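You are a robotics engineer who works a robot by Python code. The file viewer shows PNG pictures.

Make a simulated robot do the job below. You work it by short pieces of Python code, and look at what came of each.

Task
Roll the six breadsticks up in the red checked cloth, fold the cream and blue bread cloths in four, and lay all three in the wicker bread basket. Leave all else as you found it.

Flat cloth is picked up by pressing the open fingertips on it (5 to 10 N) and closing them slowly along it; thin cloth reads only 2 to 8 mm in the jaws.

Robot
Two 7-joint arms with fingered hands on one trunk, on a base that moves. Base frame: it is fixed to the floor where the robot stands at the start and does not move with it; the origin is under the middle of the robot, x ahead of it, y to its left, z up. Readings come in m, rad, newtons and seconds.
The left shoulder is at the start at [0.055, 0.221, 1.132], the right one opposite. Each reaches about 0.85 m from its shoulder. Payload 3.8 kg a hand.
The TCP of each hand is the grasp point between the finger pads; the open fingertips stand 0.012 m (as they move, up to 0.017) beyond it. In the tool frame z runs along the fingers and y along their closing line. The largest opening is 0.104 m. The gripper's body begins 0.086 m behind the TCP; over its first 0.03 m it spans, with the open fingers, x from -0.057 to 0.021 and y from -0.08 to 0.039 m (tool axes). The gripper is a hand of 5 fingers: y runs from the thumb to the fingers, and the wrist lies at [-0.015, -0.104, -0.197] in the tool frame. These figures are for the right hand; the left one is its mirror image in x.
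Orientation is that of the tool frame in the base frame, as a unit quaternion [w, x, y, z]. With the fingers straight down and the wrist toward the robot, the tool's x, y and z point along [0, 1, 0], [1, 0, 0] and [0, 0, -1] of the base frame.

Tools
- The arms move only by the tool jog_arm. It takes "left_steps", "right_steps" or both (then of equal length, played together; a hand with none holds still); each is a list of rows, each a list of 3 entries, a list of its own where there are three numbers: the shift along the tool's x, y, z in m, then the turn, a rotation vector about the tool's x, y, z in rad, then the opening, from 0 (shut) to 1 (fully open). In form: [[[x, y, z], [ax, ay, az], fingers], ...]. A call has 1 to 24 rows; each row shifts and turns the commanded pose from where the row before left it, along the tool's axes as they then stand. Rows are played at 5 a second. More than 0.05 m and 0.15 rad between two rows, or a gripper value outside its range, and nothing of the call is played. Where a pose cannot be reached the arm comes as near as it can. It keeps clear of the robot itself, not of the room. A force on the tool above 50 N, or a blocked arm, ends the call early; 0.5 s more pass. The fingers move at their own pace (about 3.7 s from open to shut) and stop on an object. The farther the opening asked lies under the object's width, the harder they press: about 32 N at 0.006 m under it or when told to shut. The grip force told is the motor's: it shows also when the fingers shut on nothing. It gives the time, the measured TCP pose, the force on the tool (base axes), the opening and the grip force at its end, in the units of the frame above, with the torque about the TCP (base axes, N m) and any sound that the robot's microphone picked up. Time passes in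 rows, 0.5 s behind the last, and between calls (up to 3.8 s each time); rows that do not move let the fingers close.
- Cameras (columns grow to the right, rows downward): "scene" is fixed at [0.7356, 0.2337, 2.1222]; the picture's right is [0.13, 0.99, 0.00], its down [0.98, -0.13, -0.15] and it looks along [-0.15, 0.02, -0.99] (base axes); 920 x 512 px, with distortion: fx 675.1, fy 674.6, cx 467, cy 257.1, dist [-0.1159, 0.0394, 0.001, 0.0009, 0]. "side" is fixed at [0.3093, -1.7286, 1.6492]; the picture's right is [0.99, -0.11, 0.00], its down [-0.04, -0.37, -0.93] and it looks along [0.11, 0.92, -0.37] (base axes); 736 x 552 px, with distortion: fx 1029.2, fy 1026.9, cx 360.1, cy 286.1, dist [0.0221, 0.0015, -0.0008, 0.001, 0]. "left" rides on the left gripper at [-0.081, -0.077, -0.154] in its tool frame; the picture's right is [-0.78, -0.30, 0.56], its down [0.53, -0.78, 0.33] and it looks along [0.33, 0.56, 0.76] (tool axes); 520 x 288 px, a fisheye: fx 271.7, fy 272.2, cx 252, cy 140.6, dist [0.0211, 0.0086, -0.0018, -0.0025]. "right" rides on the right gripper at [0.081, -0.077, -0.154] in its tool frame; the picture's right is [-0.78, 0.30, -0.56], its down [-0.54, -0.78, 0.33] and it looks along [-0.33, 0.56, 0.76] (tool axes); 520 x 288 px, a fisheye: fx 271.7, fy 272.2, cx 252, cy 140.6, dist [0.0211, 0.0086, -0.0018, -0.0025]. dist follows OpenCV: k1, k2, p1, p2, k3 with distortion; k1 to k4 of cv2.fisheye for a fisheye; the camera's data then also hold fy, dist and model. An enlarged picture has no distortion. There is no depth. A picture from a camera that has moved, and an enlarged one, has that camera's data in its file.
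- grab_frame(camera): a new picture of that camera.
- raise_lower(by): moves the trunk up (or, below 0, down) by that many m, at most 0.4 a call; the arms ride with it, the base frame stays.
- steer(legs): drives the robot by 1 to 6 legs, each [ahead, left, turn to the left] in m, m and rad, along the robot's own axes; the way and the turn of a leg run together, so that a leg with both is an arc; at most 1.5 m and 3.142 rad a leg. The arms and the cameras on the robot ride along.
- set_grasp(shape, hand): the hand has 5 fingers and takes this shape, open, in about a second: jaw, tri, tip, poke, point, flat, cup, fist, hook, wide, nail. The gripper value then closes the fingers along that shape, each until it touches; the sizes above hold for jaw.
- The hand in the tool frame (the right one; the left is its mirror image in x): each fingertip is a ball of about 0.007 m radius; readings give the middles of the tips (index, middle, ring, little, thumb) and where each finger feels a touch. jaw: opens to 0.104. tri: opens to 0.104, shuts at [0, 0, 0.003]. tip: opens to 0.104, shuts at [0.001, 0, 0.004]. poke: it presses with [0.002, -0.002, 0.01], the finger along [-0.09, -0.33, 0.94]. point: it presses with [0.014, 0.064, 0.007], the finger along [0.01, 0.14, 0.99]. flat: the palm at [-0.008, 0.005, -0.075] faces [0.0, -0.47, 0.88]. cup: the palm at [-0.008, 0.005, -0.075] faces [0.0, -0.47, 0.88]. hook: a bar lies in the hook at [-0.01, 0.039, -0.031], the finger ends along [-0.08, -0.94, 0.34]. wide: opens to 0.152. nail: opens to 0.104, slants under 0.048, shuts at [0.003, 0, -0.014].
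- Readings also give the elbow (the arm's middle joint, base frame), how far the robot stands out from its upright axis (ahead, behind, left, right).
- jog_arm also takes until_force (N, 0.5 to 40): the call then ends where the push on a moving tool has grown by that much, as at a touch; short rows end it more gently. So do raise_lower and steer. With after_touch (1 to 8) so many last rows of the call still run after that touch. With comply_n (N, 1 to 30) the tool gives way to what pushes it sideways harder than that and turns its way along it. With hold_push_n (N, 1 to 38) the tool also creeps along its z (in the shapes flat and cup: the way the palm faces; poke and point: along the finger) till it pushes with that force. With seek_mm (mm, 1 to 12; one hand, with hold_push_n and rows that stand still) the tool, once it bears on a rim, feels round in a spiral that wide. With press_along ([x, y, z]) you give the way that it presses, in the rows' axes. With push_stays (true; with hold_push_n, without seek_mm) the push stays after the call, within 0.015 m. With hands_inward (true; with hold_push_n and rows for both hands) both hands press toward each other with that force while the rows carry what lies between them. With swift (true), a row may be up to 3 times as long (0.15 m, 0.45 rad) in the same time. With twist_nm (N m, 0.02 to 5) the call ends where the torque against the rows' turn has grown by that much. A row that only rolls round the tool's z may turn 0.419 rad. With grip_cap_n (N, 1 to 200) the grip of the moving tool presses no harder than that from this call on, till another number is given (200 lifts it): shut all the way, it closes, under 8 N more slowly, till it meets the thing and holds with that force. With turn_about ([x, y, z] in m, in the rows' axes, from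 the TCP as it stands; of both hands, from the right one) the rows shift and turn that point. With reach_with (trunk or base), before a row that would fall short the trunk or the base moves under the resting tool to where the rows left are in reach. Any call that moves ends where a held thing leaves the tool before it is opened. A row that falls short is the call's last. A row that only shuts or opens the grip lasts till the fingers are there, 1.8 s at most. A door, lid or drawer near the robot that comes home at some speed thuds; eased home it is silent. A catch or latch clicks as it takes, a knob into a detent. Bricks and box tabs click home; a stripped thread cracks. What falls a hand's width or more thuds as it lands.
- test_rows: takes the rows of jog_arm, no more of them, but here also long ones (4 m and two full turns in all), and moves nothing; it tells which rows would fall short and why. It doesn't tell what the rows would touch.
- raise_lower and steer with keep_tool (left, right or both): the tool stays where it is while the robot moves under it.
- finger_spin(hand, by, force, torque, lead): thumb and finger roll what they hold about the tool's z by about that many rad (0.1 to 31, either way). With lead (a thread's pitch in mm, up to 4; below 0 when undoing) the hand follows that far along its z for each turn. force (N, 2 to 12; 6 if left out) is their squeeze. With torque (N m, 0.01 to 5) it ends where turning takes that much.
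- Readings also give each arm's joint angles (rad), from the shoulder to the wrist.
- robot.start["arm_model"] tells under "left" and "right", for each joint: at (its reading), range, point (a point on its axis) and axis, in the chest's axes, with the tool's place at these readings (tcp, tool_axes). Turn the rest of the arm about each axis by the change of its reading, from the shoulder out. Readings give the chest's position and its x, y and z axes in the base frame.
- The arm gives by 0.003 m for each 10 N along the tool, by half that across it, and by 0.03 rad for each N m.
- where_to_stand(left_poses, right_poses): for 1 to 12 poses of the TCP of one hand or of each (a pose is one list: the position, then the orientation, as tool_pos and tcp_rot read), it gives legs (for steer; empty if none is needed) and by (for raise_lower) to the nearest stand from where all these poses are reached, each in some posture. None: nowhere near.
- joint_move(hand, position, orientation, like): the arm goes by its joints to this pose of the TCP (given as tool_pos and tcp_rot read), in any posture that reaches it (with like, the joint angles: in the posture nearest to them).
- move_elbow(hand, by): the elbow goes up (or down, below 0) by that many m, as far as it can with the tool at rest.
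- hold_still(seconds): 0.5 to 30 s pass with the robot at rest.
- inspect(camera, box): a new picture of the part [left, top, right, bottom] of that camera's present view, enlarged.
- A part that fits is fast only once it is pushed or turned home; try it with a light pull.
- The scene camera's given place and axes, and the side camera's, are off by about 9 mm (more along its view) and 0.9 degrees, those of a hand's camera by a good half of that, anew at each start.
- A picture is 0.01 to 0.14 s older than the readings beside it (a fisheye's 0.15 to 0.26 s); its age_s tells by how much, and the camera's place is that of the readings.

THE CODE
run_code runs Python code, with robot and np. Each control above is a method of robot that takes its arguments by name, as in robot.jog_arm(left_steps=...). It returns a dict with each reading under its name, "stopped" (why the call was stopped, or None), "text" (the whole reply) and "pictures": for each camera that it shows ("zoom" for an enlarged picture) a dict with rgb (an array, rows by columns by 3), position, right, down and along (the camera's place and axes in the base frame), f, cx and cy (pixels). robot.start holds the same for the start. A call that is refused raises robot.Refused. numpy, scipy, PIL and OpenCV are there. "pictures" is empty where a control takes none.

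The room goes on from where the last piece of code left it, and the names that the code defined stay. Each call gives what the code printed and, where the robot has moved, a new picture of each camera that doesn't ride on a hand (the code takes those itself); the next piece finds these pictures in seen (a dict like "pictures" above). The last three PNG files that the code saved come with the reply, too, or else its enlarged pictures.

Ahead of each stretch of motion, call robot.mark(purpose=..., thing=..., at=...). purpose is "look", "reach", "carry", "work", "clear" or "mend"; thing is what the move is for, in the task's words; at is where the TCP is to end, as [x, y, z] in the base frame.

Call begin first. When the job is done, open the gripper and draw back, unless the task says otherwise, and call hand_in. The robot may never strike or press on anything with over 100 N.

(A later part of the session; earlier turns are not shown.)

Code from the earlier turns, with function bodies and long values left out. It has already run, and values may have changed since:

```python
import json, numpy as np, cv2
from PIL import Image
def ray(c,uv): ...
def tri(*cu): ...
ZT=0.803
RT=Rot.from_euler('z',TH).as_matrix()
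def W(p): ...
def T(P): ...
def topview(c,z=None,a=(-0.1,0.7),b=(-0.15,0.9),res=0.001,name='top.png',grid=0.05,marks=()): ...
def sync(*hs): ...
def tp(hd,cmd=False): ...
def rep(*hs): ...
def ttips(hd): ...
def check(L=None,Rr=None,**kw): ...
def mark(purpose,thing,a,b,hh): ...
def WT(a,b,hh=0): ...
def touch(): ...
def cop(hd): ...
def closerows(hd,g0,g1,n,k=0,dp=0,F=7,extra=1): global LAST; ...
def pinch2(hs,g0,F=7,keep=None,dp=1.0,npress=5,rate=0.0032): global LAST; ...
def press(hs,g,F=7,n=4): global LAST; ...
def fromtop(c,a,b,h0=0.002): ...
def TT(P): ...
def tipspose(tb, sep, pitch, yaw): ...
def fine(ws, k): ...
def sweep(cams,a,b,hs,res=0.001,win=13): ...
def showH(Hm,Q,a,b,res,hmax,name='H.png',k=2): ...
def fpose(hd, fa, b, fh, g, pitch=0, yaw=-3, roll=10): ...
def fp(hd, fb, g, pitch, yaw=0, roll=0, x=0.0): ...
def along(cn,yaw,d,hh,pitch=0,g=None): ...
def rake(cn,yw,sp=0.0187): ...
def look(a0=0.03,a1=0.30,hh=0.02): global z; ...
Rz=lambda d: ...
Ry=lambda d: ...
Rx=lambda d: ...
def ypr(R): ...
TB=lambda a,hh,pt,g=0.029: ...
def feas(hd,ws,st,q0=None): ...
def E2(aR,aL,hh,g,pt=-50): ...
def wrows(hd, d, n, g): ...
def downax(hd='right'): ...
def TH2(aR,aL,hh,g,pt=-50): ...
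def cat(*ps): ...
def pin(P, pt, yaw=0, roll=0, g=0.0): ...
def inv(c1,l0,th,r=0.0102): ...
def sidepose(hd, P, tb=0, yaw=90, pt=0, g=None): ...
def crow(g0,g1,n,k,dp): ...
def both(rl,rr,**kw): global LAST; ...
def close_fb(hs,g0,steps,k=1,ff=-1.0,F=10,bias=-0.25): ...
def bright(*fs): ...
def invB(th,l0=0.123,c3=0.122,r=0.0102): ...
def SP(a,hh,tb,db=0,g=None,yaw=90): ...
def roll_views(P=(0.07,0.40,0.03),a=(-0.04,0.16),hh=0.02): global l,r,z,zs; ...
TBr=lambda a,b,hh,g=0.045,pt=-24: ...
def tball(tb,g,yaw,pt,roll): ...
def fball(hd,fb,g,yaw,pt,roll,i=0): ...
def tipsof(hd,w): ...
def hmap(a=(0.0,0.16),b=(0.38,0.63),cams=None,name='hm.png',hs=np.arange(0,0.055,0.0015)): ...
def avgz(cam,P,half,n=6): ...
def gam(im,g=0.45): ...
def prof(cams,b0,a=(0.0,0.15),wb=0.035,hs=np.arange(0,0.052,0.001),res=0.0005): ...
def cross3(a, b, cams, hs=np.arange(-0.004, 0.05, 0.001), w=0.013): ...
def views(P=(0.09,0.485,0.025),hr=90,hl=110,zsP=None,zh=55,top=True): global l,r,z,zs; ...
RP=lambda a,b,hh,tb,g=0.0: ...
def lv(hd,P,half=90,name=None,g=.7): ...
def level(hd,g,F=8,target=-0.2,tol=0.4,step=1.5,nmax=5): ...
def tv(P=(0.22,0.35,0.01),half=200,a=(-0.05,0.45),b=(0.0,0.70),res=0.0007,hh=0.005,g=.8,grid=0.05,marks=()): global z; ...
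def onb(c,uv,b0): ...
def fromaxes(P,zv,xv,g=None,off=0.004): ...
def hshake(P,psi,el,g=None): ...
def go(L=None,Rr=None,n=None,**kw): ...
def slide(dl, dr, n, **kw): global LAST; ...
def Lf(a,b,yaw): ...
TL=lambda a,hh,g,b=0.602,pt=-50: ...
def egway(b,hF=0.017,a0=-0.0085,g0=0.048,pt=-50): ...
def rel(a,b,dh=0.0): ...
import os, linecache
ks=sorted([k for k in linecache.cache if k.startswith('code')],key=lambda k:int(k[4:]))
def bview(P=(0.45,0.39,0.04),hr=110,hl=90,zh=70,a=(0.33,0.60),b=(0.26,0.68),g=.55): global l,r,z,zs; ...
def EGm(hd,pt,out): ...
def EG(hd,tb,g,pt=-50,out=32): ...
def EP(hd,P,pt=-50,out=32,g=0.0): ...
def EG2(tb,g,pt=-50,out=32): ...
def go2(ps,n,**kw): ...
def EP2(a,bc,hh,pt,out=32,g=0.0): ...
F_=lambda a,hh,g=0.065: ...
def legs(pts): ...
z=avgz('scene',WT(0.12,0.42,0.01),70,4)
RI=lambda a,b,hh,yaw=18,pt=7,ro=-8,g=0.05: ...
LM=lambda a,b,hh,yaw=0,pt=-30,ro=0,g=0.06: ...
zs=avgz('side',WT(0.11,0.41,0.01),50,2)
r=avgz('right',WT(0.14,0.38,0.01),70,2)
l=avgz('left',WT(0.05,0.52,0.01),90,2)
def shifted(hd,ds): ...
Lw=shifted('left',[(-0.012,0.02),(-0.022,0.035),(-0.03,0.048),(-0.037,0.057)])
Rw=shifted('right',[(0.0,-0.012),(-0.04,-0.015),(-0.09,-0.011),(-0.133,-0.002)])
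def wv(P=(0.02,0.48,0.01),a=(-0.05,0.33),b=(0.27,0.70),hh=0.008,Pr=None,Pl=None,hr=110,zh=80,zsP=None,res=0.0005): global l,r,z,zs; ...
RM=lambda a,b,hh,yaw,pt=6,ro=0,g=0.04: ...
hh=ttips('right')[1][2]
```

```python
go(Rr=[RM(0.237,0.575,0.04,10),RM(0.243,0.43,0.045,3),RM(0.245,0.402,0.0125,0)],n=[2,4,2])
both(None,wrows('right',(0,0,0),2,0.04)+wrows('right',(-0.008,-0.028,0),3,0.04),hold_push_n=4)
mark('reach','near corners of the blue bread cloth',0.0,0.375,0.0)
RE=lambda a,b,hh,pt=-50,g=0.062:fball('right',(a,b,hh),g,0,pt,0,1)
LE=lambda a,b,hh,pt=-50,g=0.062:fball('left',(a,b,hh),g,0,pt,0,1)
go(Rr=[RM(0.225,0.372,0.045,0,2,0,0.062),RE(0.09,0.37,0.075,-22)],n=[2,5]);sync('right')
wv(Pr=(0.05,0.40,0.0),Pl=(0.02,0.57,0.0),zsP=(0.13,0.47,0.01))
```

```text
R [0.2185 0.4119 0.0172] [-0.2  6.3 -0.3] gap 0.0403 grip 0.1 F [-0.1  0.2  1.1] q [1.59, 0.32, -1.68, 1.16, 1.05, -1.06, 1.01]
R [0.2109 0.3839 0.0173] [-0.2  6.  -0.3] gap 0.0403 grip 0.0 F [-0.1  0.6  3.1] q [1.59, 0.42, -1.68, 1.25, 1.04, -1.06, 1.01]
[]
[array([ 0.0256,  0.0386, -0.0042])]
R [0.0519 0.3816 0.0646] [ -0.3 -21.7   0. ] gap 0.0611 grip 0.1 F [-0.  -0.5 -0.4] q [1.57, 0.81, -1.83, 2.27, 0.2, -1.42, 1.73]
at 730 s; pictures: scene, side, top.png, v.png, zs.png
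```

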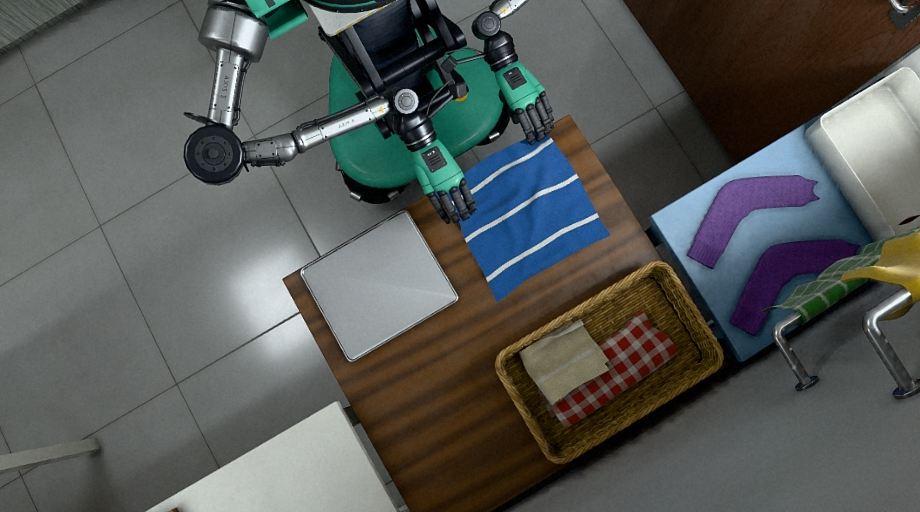

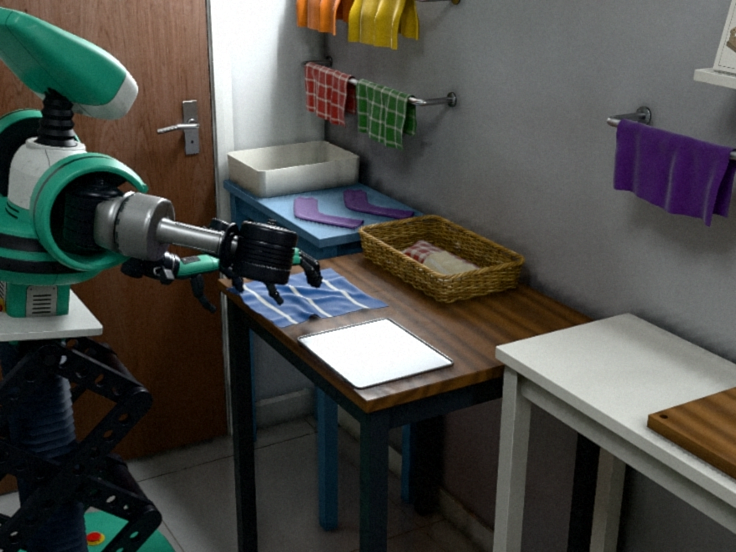

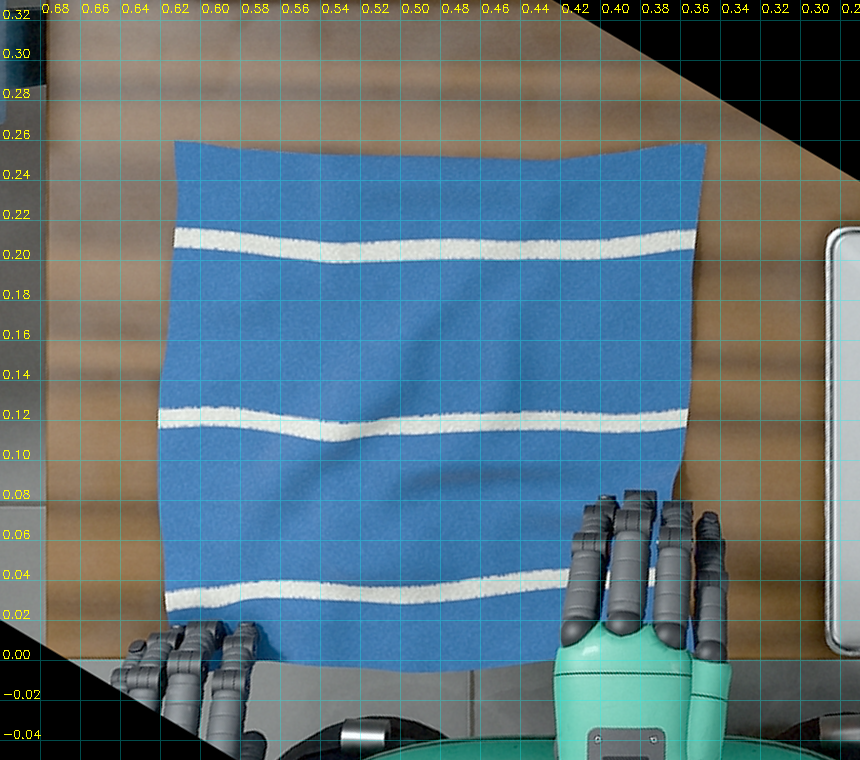

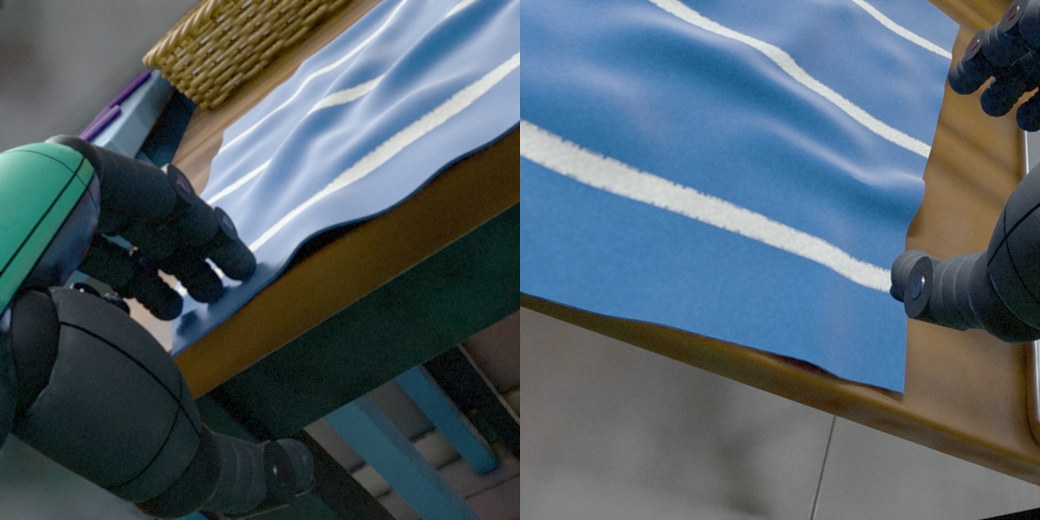

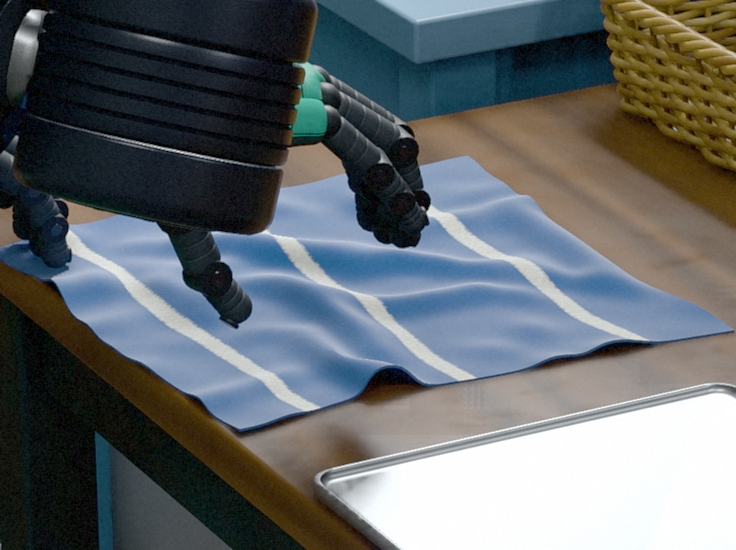

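```python
Lw=[LE(0.019,0.594,0.022,-33,0.075),LE(0.036,0.604,0.028,-40,0.075),LE(0.037,0.605,0.0115,-40,0.075)]
Rw=[RE(0.06,0.368,0.06,-30,0.075),RE(0.044,0.366,0.032,-40,0.075),RE(0.043,0.366,0.010,-40,0.075)]
check(Lw,Rw,n=[2,2,2]);go(Lw,Rw,n=[2,2,2]);print(ttips('left')[[0,1,4]]);print(ttips('right')[[0,1,4]])
both(wrows('left',(0,0,0),3,0.075)+wrows('left',(-0.021,0,0),4,0.075),wrows('right',(0,0,0),3,0.075)+wrows('right',(-0.031,0,0),4,0.075),hold_push_n=4,press_along=downax('right'))
print(ttips('left')[[0,1,4]]);print(ttips('right')[[0,1,4]])
wv(Pr=(-0.01,0.39,0.0),Pl=(-0.01,0.58,0.0),zsP=(0.05,0.42,0.0),hr=90)
```

```text
6 rows: every row is in reach
left 
L [-0.0003  0.5945 -0.0176] [  0.1 -39.6   0.2] gap 0.0767 grip 0.1 F [-0.3  1.   4.2] q [0.7, 0.99, -1.52, 2.24, -0.78, -1.32, 1.76]
R [ 0.0075  0.3766 -0.0161] [  0.2 -39.9   0.2] gap 0.0751 grip 0.0 F [ 0.2 -0.4 -0.4] q [1.31, 0.72, -2.11, 2.18, -0.52, -1.62, 2.01]
[[ 0.0372  0.5885  0.0089]
 [ 0.0377  0.6058  0.009 ]
 [-0.0342  0.5942 -0.0502]]
[[ 0.0435  0.382   0.0088]
 [ 0.0447  0.3656  0.0098]
 [-0.0251  0.3763 -0.047 ]]
L [-0.0207  0.5946 -0.0169] [  0.1 -39.6   0.2] gap 0.0754 grip 0.1 F [2.  0.2 5. ] q [0.66, 1.01, -1.53, 2.29, -0.82, -1.35, 1.77]
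R [-0.023   0.3772 -0.0218] [  0.  -40.3   0.1] gap 0.0749 grip 0.1 F [ 0.6 -0.3  5.2] q [1.25, 0.71, -2.14, 2.22, -0.6, -1.7, 2.0]
[]
[array([-0.0115,  0.013 ,  0.0107]), array([0.0024, 0.0406, 0.0345])]
[[ 0.0156  0.589   0.0074]
 [ 0.0168  0.6056  0.0082]
 [-0.0546  0.5943 -0.0495]]
[[ 0.0138  0.3836  0.0046]
 [ 0.0149  0.3657  0.0043]
 [-0.0554  0.3769 -0.0529]]
at 734 s; pictures: scene, side, top.png, v.png, zs.png
```

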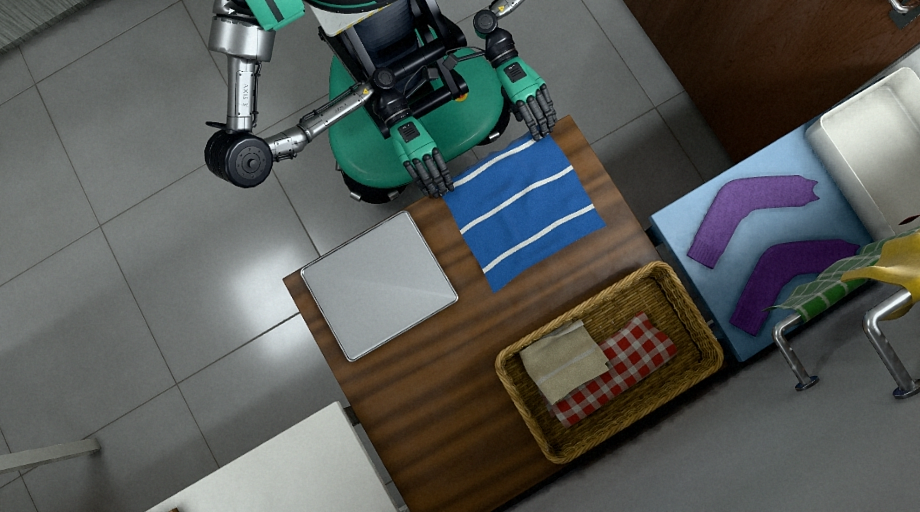

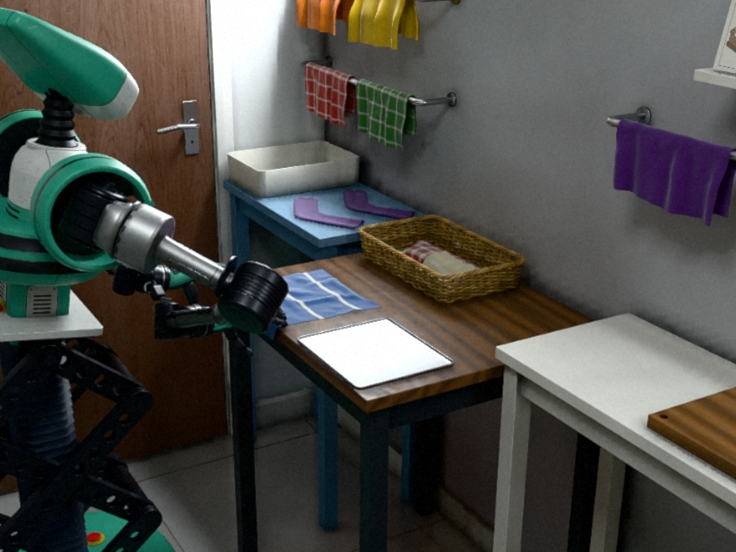

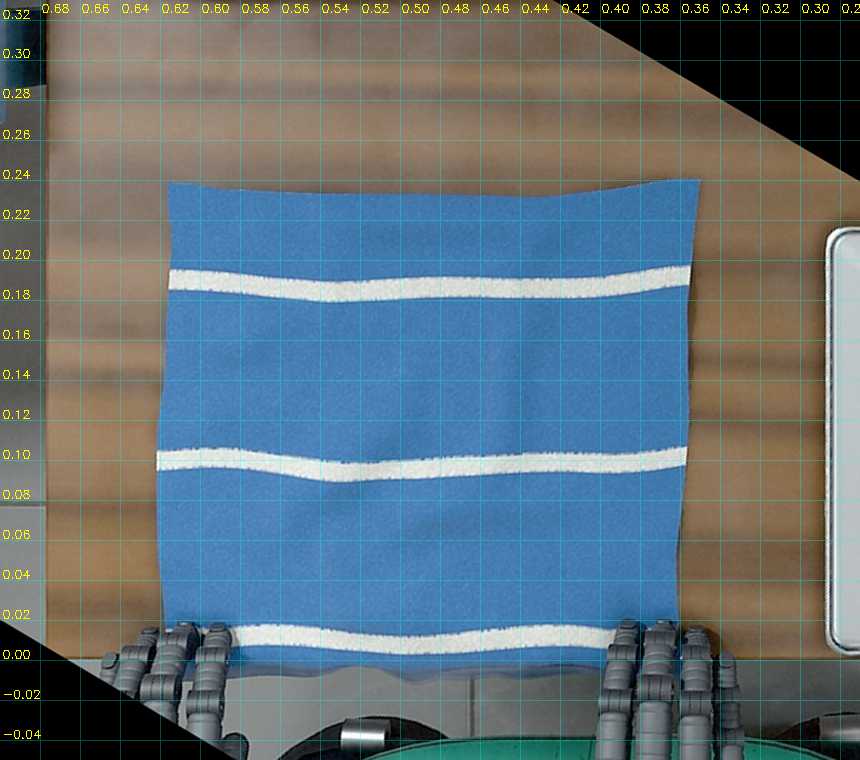

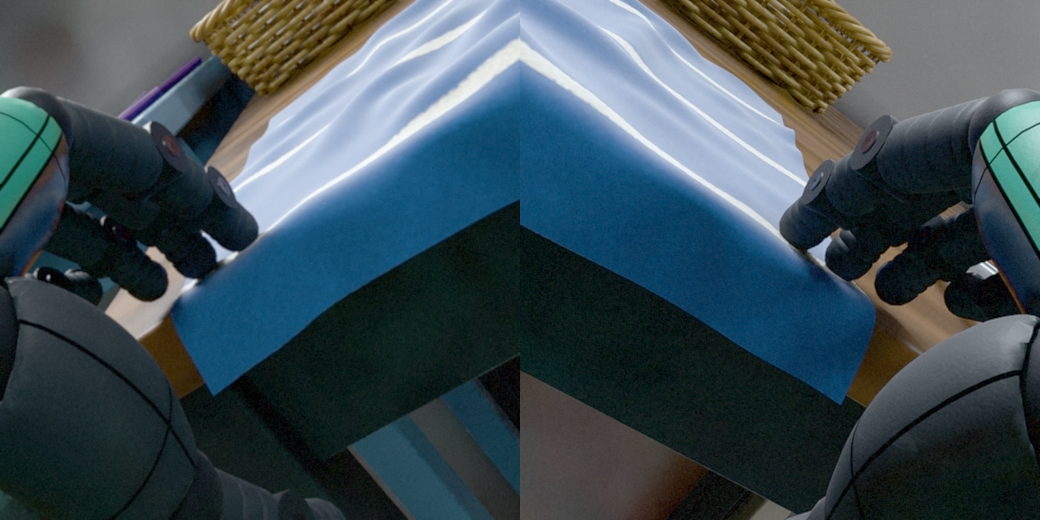

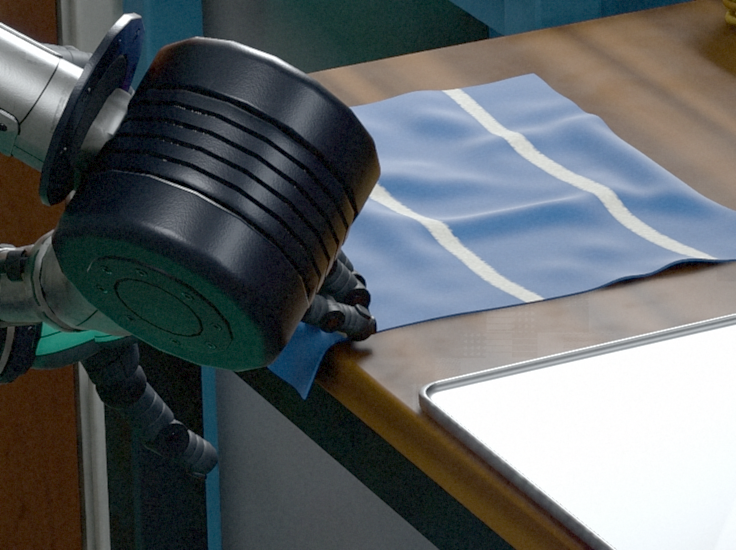

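```python
print('right corner',T(tri((r,(322,404)),(zs,(305,398)))[0])-[0,0,ZT],tri((r,(322,404)),(zs,(305,398)))[1])
def onb(c,uv,b):
    d=RT.T@ray(c,uv)[0];p=T(np.array(c['position']));t=(b-p[1])/d[1];return p+t*d-[0,0,ZT]
print('right on b',onb(r,(322,404),0.353),onb(zs,(305,398),0.353),'bend',onb(r,(356,312),0.356))
print('left on b',onb(l,(213,396),0.617),'bend',onb(l,(171,312),0.617))
r2=avgz('right',WT(-0.01,0.365,-0.01),35,4);l2=avgz('left',WT(-0.01,0.61,-0.01),35,4);Image.fromarray(np.hstack([gam(l2['rgb'],.45),gam(r2['rgb'],.45)])).save('v.png')
zs2=avgz('side',WT(-0.005,0.355,-0.01),18,4);Image.fromarray(gam(zs2['rgb'],.5)).save('zs.png')
```

```text
right corner [-0.0169  0.3542 -0.0211] [0.0016, 0.0016]
right on b [-0.0164  0.353  -0.0231] [-0.0167  0.353  -0.019 ] bend [-0.0034  0.356  -0.0003]
left on b [-0.013   0.617  -0.0241] bend [ 0.0012  0.617  -0.0003]
at 734 s; pictures: v.png, zs.png
```

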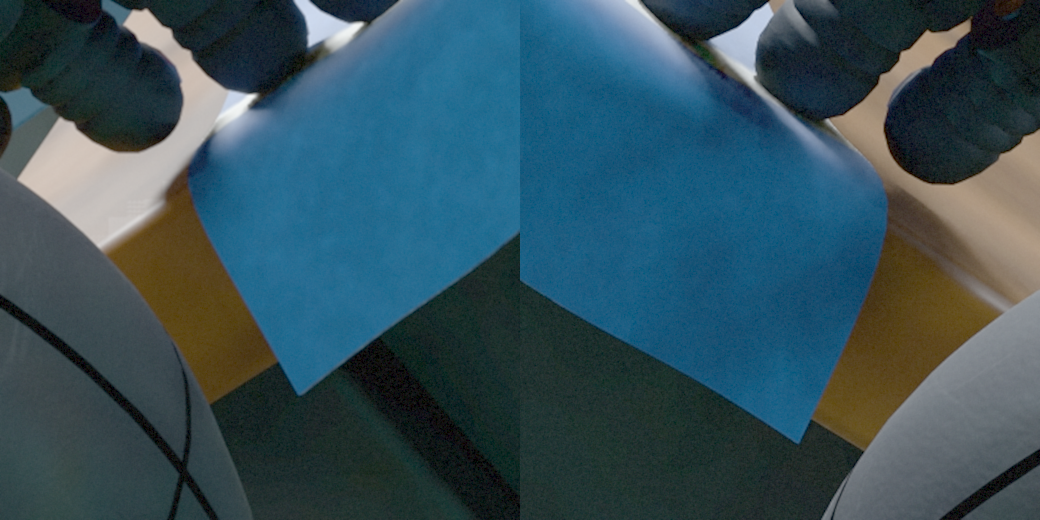

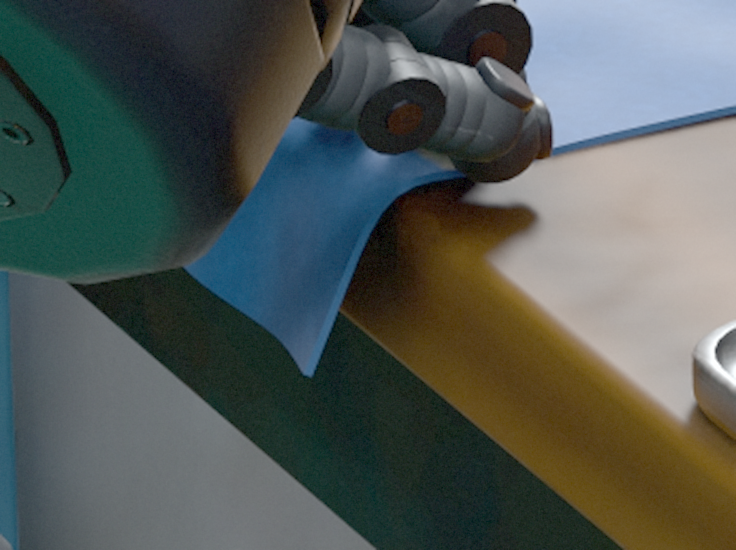

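```python
both(wrows('left',(0.008,0,0),2,0.075),wrows('right',(0.009,0,0),2,0.075),hold_push_n=4,press_along=downax('right'))
r2=avgz('right',WT(-0.01,0.365,-0.01),35,3);l2=avgz('left',WT(-0.01,0.61,-0.01),35,3);Image.fromarray(np.hstack([gam(l2['rgb'],.45),gam(r2['rgb'],.45)])).save('v.png')
zs2=avgz('side',WT(-0.005,0.355,-0.01),18,3);Image.fromarray(gam(zs2['rgb'],.5)).save('zs.png')
```

```text
L [-0.0148  0.5943 -0.0164] [  0.1 -39.6   0.2] gap 0.0751 grip 0.0 F [-0.9  0.6  4.4] q [0.67, 1.0, -1.52, 2.27, -0.81, -1.34, 1.76]
R [-0.0161  0.378  -0.02  ] [  0.2 -40.5   0.2] gap 0.0728 grip 0.0 F [-1.4 -0.7  5.8] q [1.25, 0.72, -2.12, 2.21, -0.59, -1.68, 2.0]
[]
[array([-0.0197,  0.0355,  0.0292]), array([0.0013, 0.0475, 0.0406])]
at 735 s; pictures: scene, side, v.png, zs.png
```

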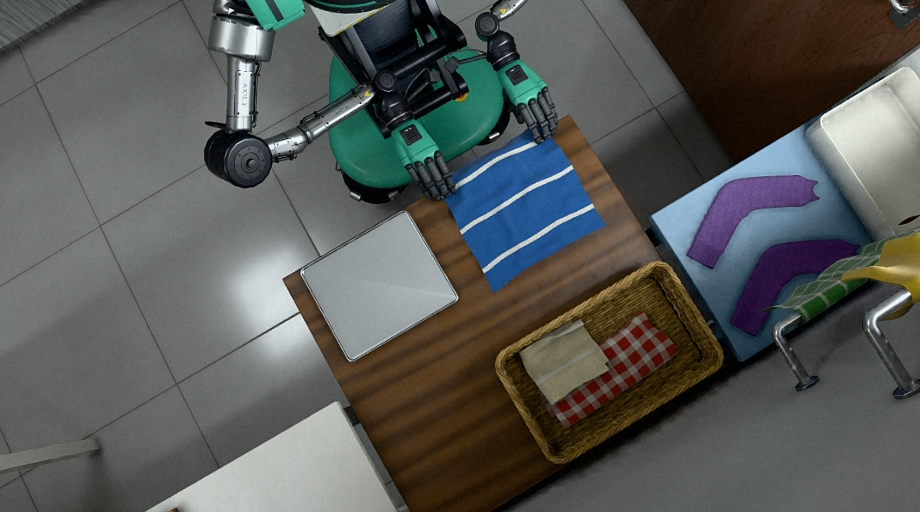

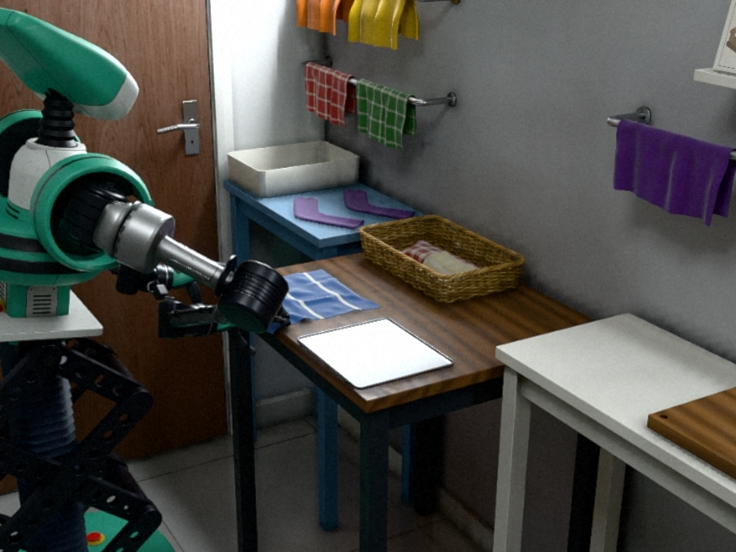

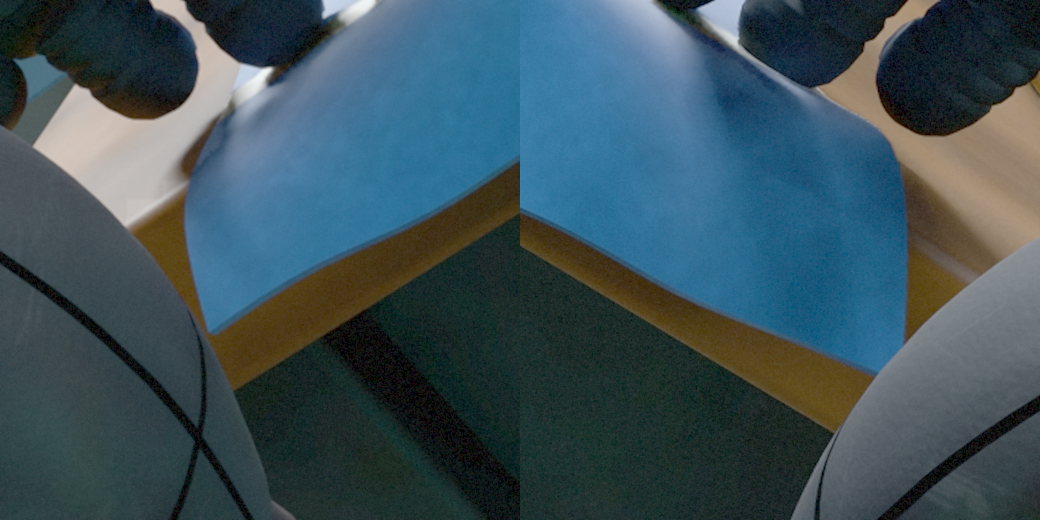

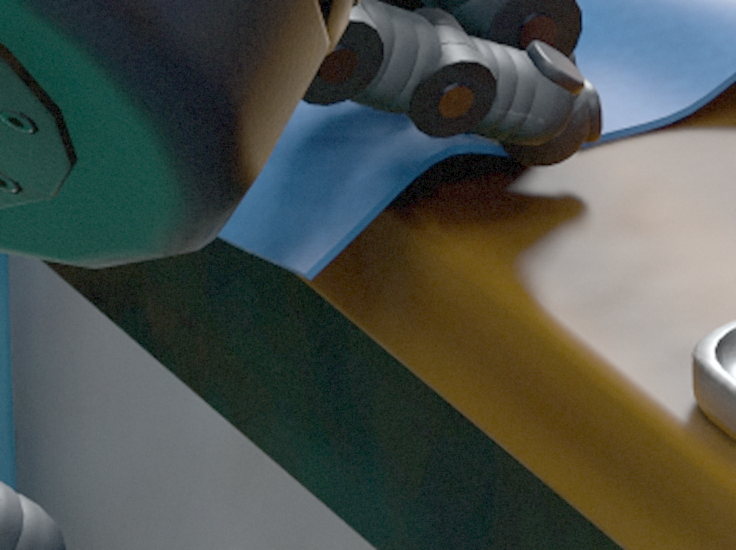

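```python
def egw(b,hF,g0=0.075,a_start=-0.045,pt0=-42):
    gs=list(np.arange(g0-0.0053,0.003,-0.0053))+[0.0];ws=[]
    for i,g in enumerate(gs):
        a0=np.interp(i,[0,5],[a_start,-0.0085]);pt=np.interp(i,[0,4],[pt0,-50])
        ws.append(tipspose((a0,b,hF-(g+0.014)*np.sin(np.radians(-pt))),g+0.014,pt,0))
    return ws
Lw=egw(0.596,0.0175);Rw=egw(0.373,0.0145)
go(Lw,Rw,n=[2]+[1]*(len(Lw)-2)+[3],grip_cap_n=15);print(ttips('left')[[0,1,4]]);print(ttips('right')[[0,1,4]]);touch()
wv(Pr=(0.0,0.38,0.005),Pl=(0.0,0.59,0.005),zsP=(0.05,0.42,0.0),hr=60)
```

```text
STOPPED stopped in row 16 (right hand): the held thing left the tool; the commanded pose is now the measured one
>> stopped in row 16 (right hand): the held thing left the tool; the commanded pose is now the measured one
L [-0.0038  0.5971  0.0114] [  0.2 -49.5   0.2] gap 0.0 grip 4.8 F [0.3 0.5 0. ] q [0.65, 1.0, -1.52, 2.25, -1.0, -1.37, 1.82]
R [-0.0038  0.3719  0.0079] [ -0.2 -49.2  -0.1] gap 0.0062 grip 0.1 F [ 0.3 -0.4 -0.6] q [1.18, 0.75, -2.07, 2.2, -0.77, -1.7, 1.95]
[[ 0.0018  0.5914  0.0119]
 [ 0.0013  0.6082  0.0104]
 [-0.0048  0.5974  0.0027]]
[[ 0.0043  0.3781  0.0118]
 [ 0.0065  0.3607  0.0129]
 [-0.0095  0.3719 -0.0029]]
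[]
at 740 s; pictures: scene, side, top.png, v.png, zs.png
```

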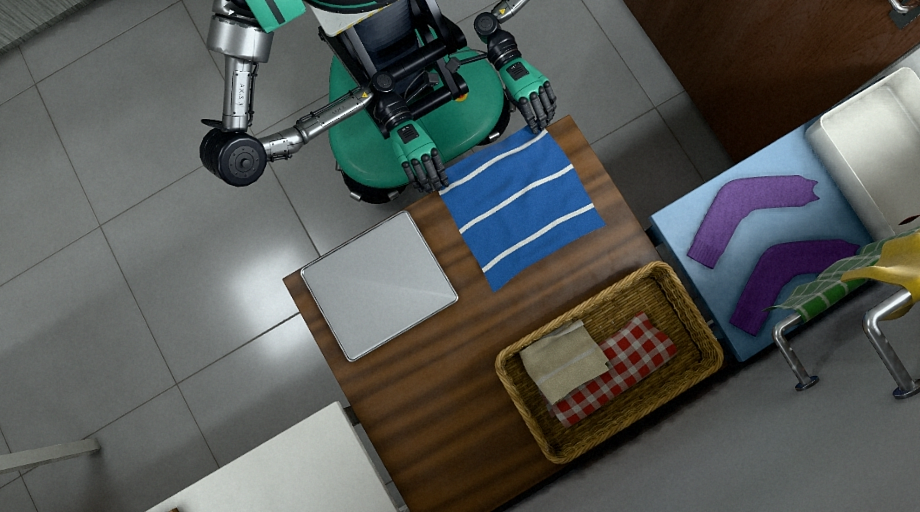

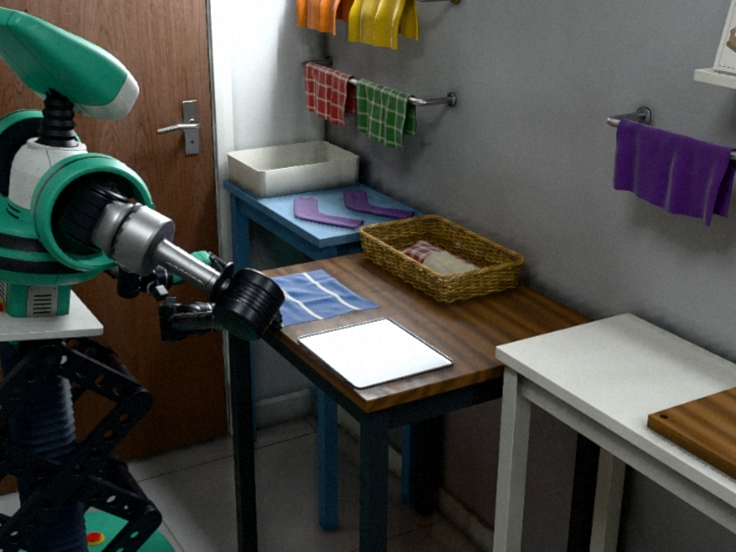

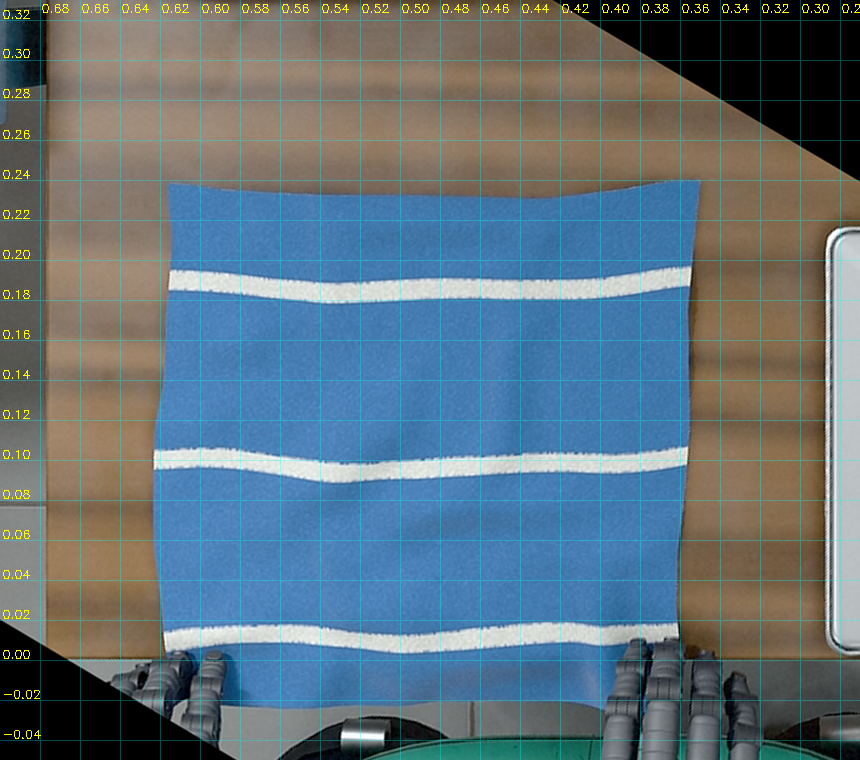

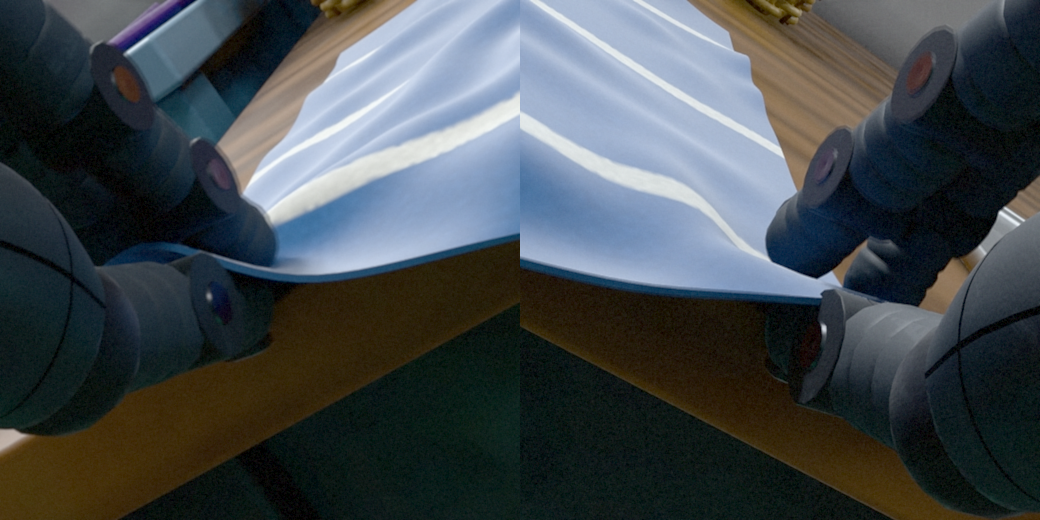

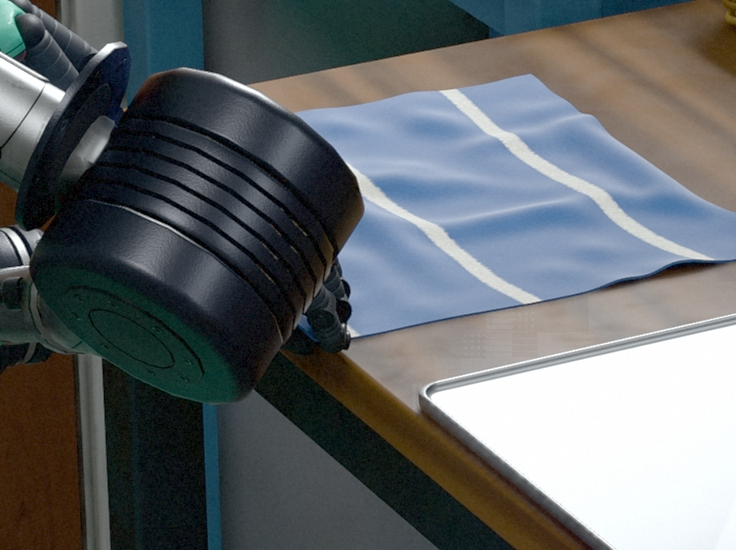

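```python
both(wrows('left',(0,0,0.001),3,0.0),wrows('right',(0,0,0.001),3,0.0),grip_cap_n=15);print(ttips('left')[[0,1,4]]);print(ttips('right')[[0,1,4]])
r2=avgz('right',WT(-0.005,0.375,0.005),50,2);l2=avgz('left',WT(-0.005,0.595,0.005),50,2);Image.fromarray(np.hstack([gam(l2['rgb'],.45),gam(r2['rgb'],.45)])).save('v.png')
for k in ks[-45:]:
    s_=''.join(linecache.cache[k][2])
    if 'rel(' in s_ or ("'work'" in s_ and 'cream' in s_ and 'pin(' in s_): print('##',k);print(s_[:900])
```

```text
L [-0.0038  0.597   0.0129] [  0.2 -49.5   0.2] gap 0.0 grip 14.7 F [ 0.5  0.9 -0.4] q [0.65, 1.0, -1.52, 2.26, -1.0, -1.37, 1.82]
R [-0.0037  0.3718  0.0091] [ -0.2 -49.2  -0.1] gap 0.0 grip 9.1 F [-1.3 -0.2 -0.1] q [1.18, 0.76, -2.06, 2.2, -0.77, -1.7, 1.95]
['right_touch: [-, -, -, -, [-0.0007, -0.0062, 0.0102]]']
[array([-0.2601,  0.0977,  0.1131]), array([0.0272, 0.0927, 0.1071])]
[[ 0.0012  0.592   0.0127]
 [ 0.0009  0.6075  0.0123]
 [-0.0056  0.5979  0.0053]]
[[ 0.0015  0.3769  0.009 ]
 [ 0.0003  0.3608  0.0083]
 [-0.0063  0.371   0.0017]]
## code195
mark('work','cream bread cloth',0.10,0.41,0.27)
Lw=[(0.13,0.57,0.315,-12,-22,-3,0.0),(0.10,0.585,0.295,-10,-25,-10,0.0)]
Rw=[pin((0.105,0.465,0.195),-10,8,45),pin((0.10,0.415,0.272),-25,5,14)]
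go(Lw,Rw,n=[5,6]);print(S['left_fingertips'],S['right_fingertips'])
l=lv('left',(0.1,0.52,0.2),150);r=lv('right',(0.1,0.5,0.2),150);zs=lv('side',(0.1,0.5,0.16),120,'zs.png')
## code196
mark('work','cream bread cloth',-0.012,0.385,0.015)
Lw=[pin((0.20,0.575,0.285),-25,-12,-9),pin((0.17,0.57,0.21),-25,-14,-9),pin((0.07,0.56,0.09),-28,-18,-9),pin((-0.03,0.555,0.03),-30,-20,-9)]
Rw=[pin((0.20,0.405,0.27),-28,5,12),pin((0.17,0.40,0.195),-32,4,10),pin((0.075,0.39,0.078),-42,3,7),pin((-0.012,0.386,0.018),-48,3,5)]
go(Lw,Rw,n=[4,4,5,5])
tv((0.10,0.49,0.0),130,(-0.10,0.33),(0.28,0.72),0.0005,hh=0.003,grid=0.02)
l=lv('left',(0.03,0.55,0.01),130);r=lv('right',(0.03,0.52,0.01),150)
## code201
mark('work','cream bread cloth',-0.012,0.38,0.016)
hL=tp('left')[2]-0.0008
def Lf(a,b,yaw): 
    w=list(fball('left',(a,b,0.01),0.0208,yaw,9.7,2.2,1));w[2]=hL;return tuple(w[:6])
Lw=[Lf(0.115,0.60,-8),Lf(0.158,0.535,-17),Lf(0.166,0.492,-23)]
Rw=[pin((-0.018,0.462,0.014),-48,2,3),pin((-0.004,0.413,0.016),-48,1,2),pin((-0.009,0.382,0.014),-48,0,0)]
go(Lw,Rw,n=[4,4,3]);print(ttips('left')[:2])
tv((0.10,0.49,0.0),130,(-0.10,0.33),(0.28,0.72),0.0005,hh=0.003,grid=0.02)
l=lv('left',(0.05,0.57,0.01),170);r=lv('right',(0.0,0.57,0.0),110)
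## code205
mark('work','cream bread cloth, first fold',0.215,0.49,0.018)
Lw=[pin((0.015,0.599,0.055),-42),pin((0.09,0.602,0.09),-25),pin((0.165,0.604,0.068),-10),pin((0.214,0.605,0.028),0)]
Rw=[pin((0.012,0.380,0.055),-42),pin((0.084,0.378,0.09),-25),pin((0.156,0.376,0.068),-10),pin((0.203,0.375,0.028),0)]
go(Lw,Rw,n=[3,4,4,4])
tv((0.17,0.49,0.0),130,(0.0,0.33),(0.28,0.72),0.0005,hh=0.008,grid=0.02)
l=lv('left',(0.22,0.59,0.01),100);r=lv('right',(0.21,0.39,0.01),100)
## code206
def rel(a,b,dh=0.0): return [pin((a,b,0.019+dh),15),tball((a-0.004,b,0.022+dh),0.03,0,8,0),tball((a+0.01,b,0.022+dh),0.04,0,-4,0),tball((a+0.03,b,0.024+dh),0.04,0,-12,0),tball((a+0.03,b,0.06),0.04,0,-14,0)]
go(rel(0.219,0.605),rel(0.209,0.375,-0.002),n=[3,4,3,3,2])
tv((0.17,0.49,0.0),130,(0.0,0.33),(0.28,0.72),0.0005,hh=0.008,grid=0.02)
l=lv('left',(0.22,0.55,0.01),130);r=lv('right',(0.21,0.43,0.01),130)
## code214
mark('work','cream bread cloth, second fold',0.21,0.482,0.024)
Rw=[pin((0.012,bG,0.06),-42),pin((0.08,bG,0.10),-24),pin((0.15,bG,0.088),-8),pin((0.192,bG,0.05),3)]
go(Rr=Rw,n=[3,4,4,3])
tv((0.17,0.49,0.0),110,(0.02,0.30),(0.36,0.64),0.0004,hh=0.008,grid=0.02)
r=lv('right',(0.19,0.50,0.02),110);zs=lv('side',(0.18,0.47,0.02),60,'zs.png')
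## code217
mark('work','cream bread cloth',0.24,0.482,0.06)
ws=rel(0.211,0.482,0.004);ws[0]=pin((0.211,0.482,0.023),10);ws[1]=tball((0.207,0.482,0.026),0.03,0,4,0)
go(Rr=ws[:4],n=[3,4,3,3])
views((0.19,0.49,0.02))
at 741 s; pictures: scene, side, v.png
```

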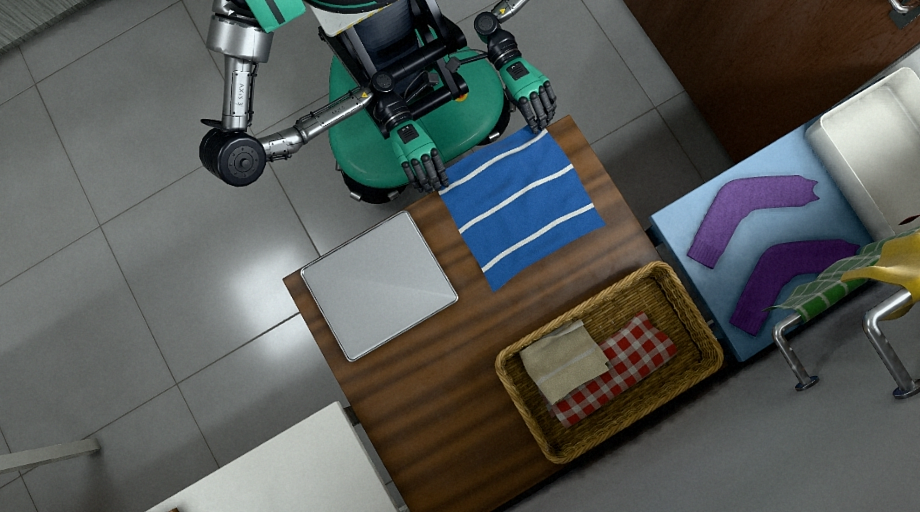

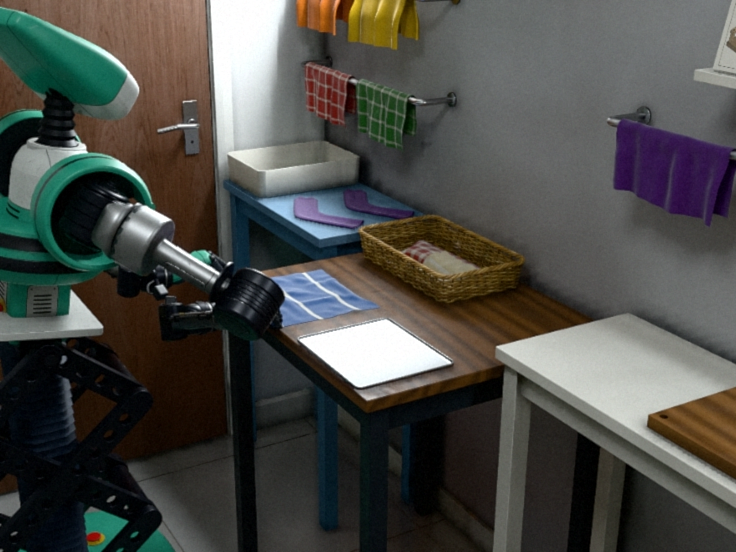

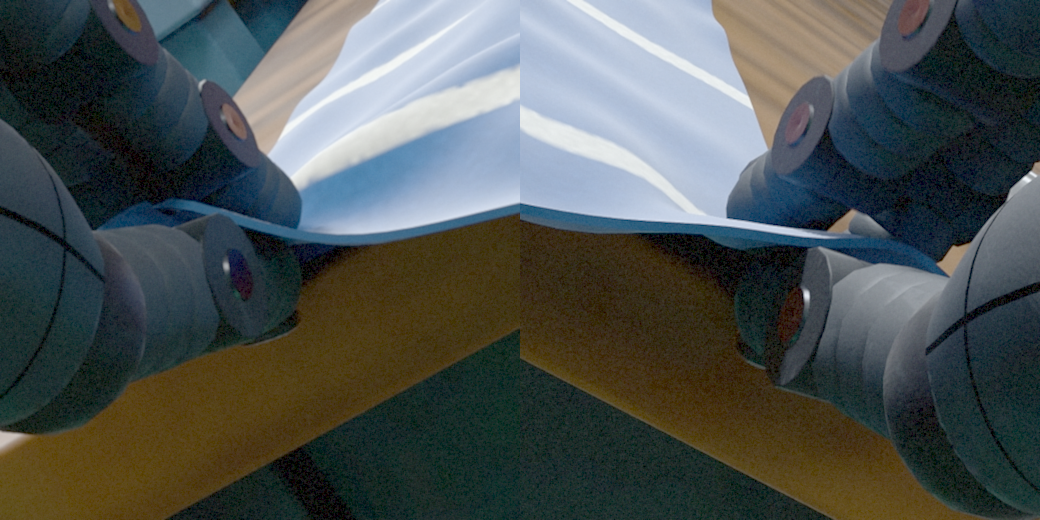

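```python
mark('work','blue bread cloth, first fold',0.22,0.485,0.02)
Lw=[pin((0.012,0.597,0.055),-42),pin((0.087,0.597,0.09),-25),pin((0.165,0.596,0.068),-10),pin((0.214,0.596,0.028),2)]
Rw=[pin((0.012,0.372,0.053),-42),pin((0.087,0.371,0.088),-25),pin((0.165,0.370,0.066),-10),pin((0.215,0.369,0.027),2)]
go(Lw,Rw,n=[3,4,4,4])
wv(Pr=(0.22,0.39,0.015),Pl=(0.22,0.58,0.015),zsP=(0.18,0.42,0.02),hr=100,zh=65)
```

```text
L [0.215  0.5955 0.032 ] [-0.   2.  -0.1] gap 0.0 grip 15.4 F [ 0.4 -0.2  0.6] q [1.26, 0.54, -1.16, 1.38, 0.73, -1.2, 0.81]
R [0.2155 0.3694 0.0325] [0.2 1.7 0.1] gap 0.0 grip 15.6 F [-0.1  0.5 -0.3] q [1.55, 0.51, -1.59, 1.35, 0.92, -1.06, 1.03]
at 745 s; pictures: scene, side, top.png, v.png, zs.png
```

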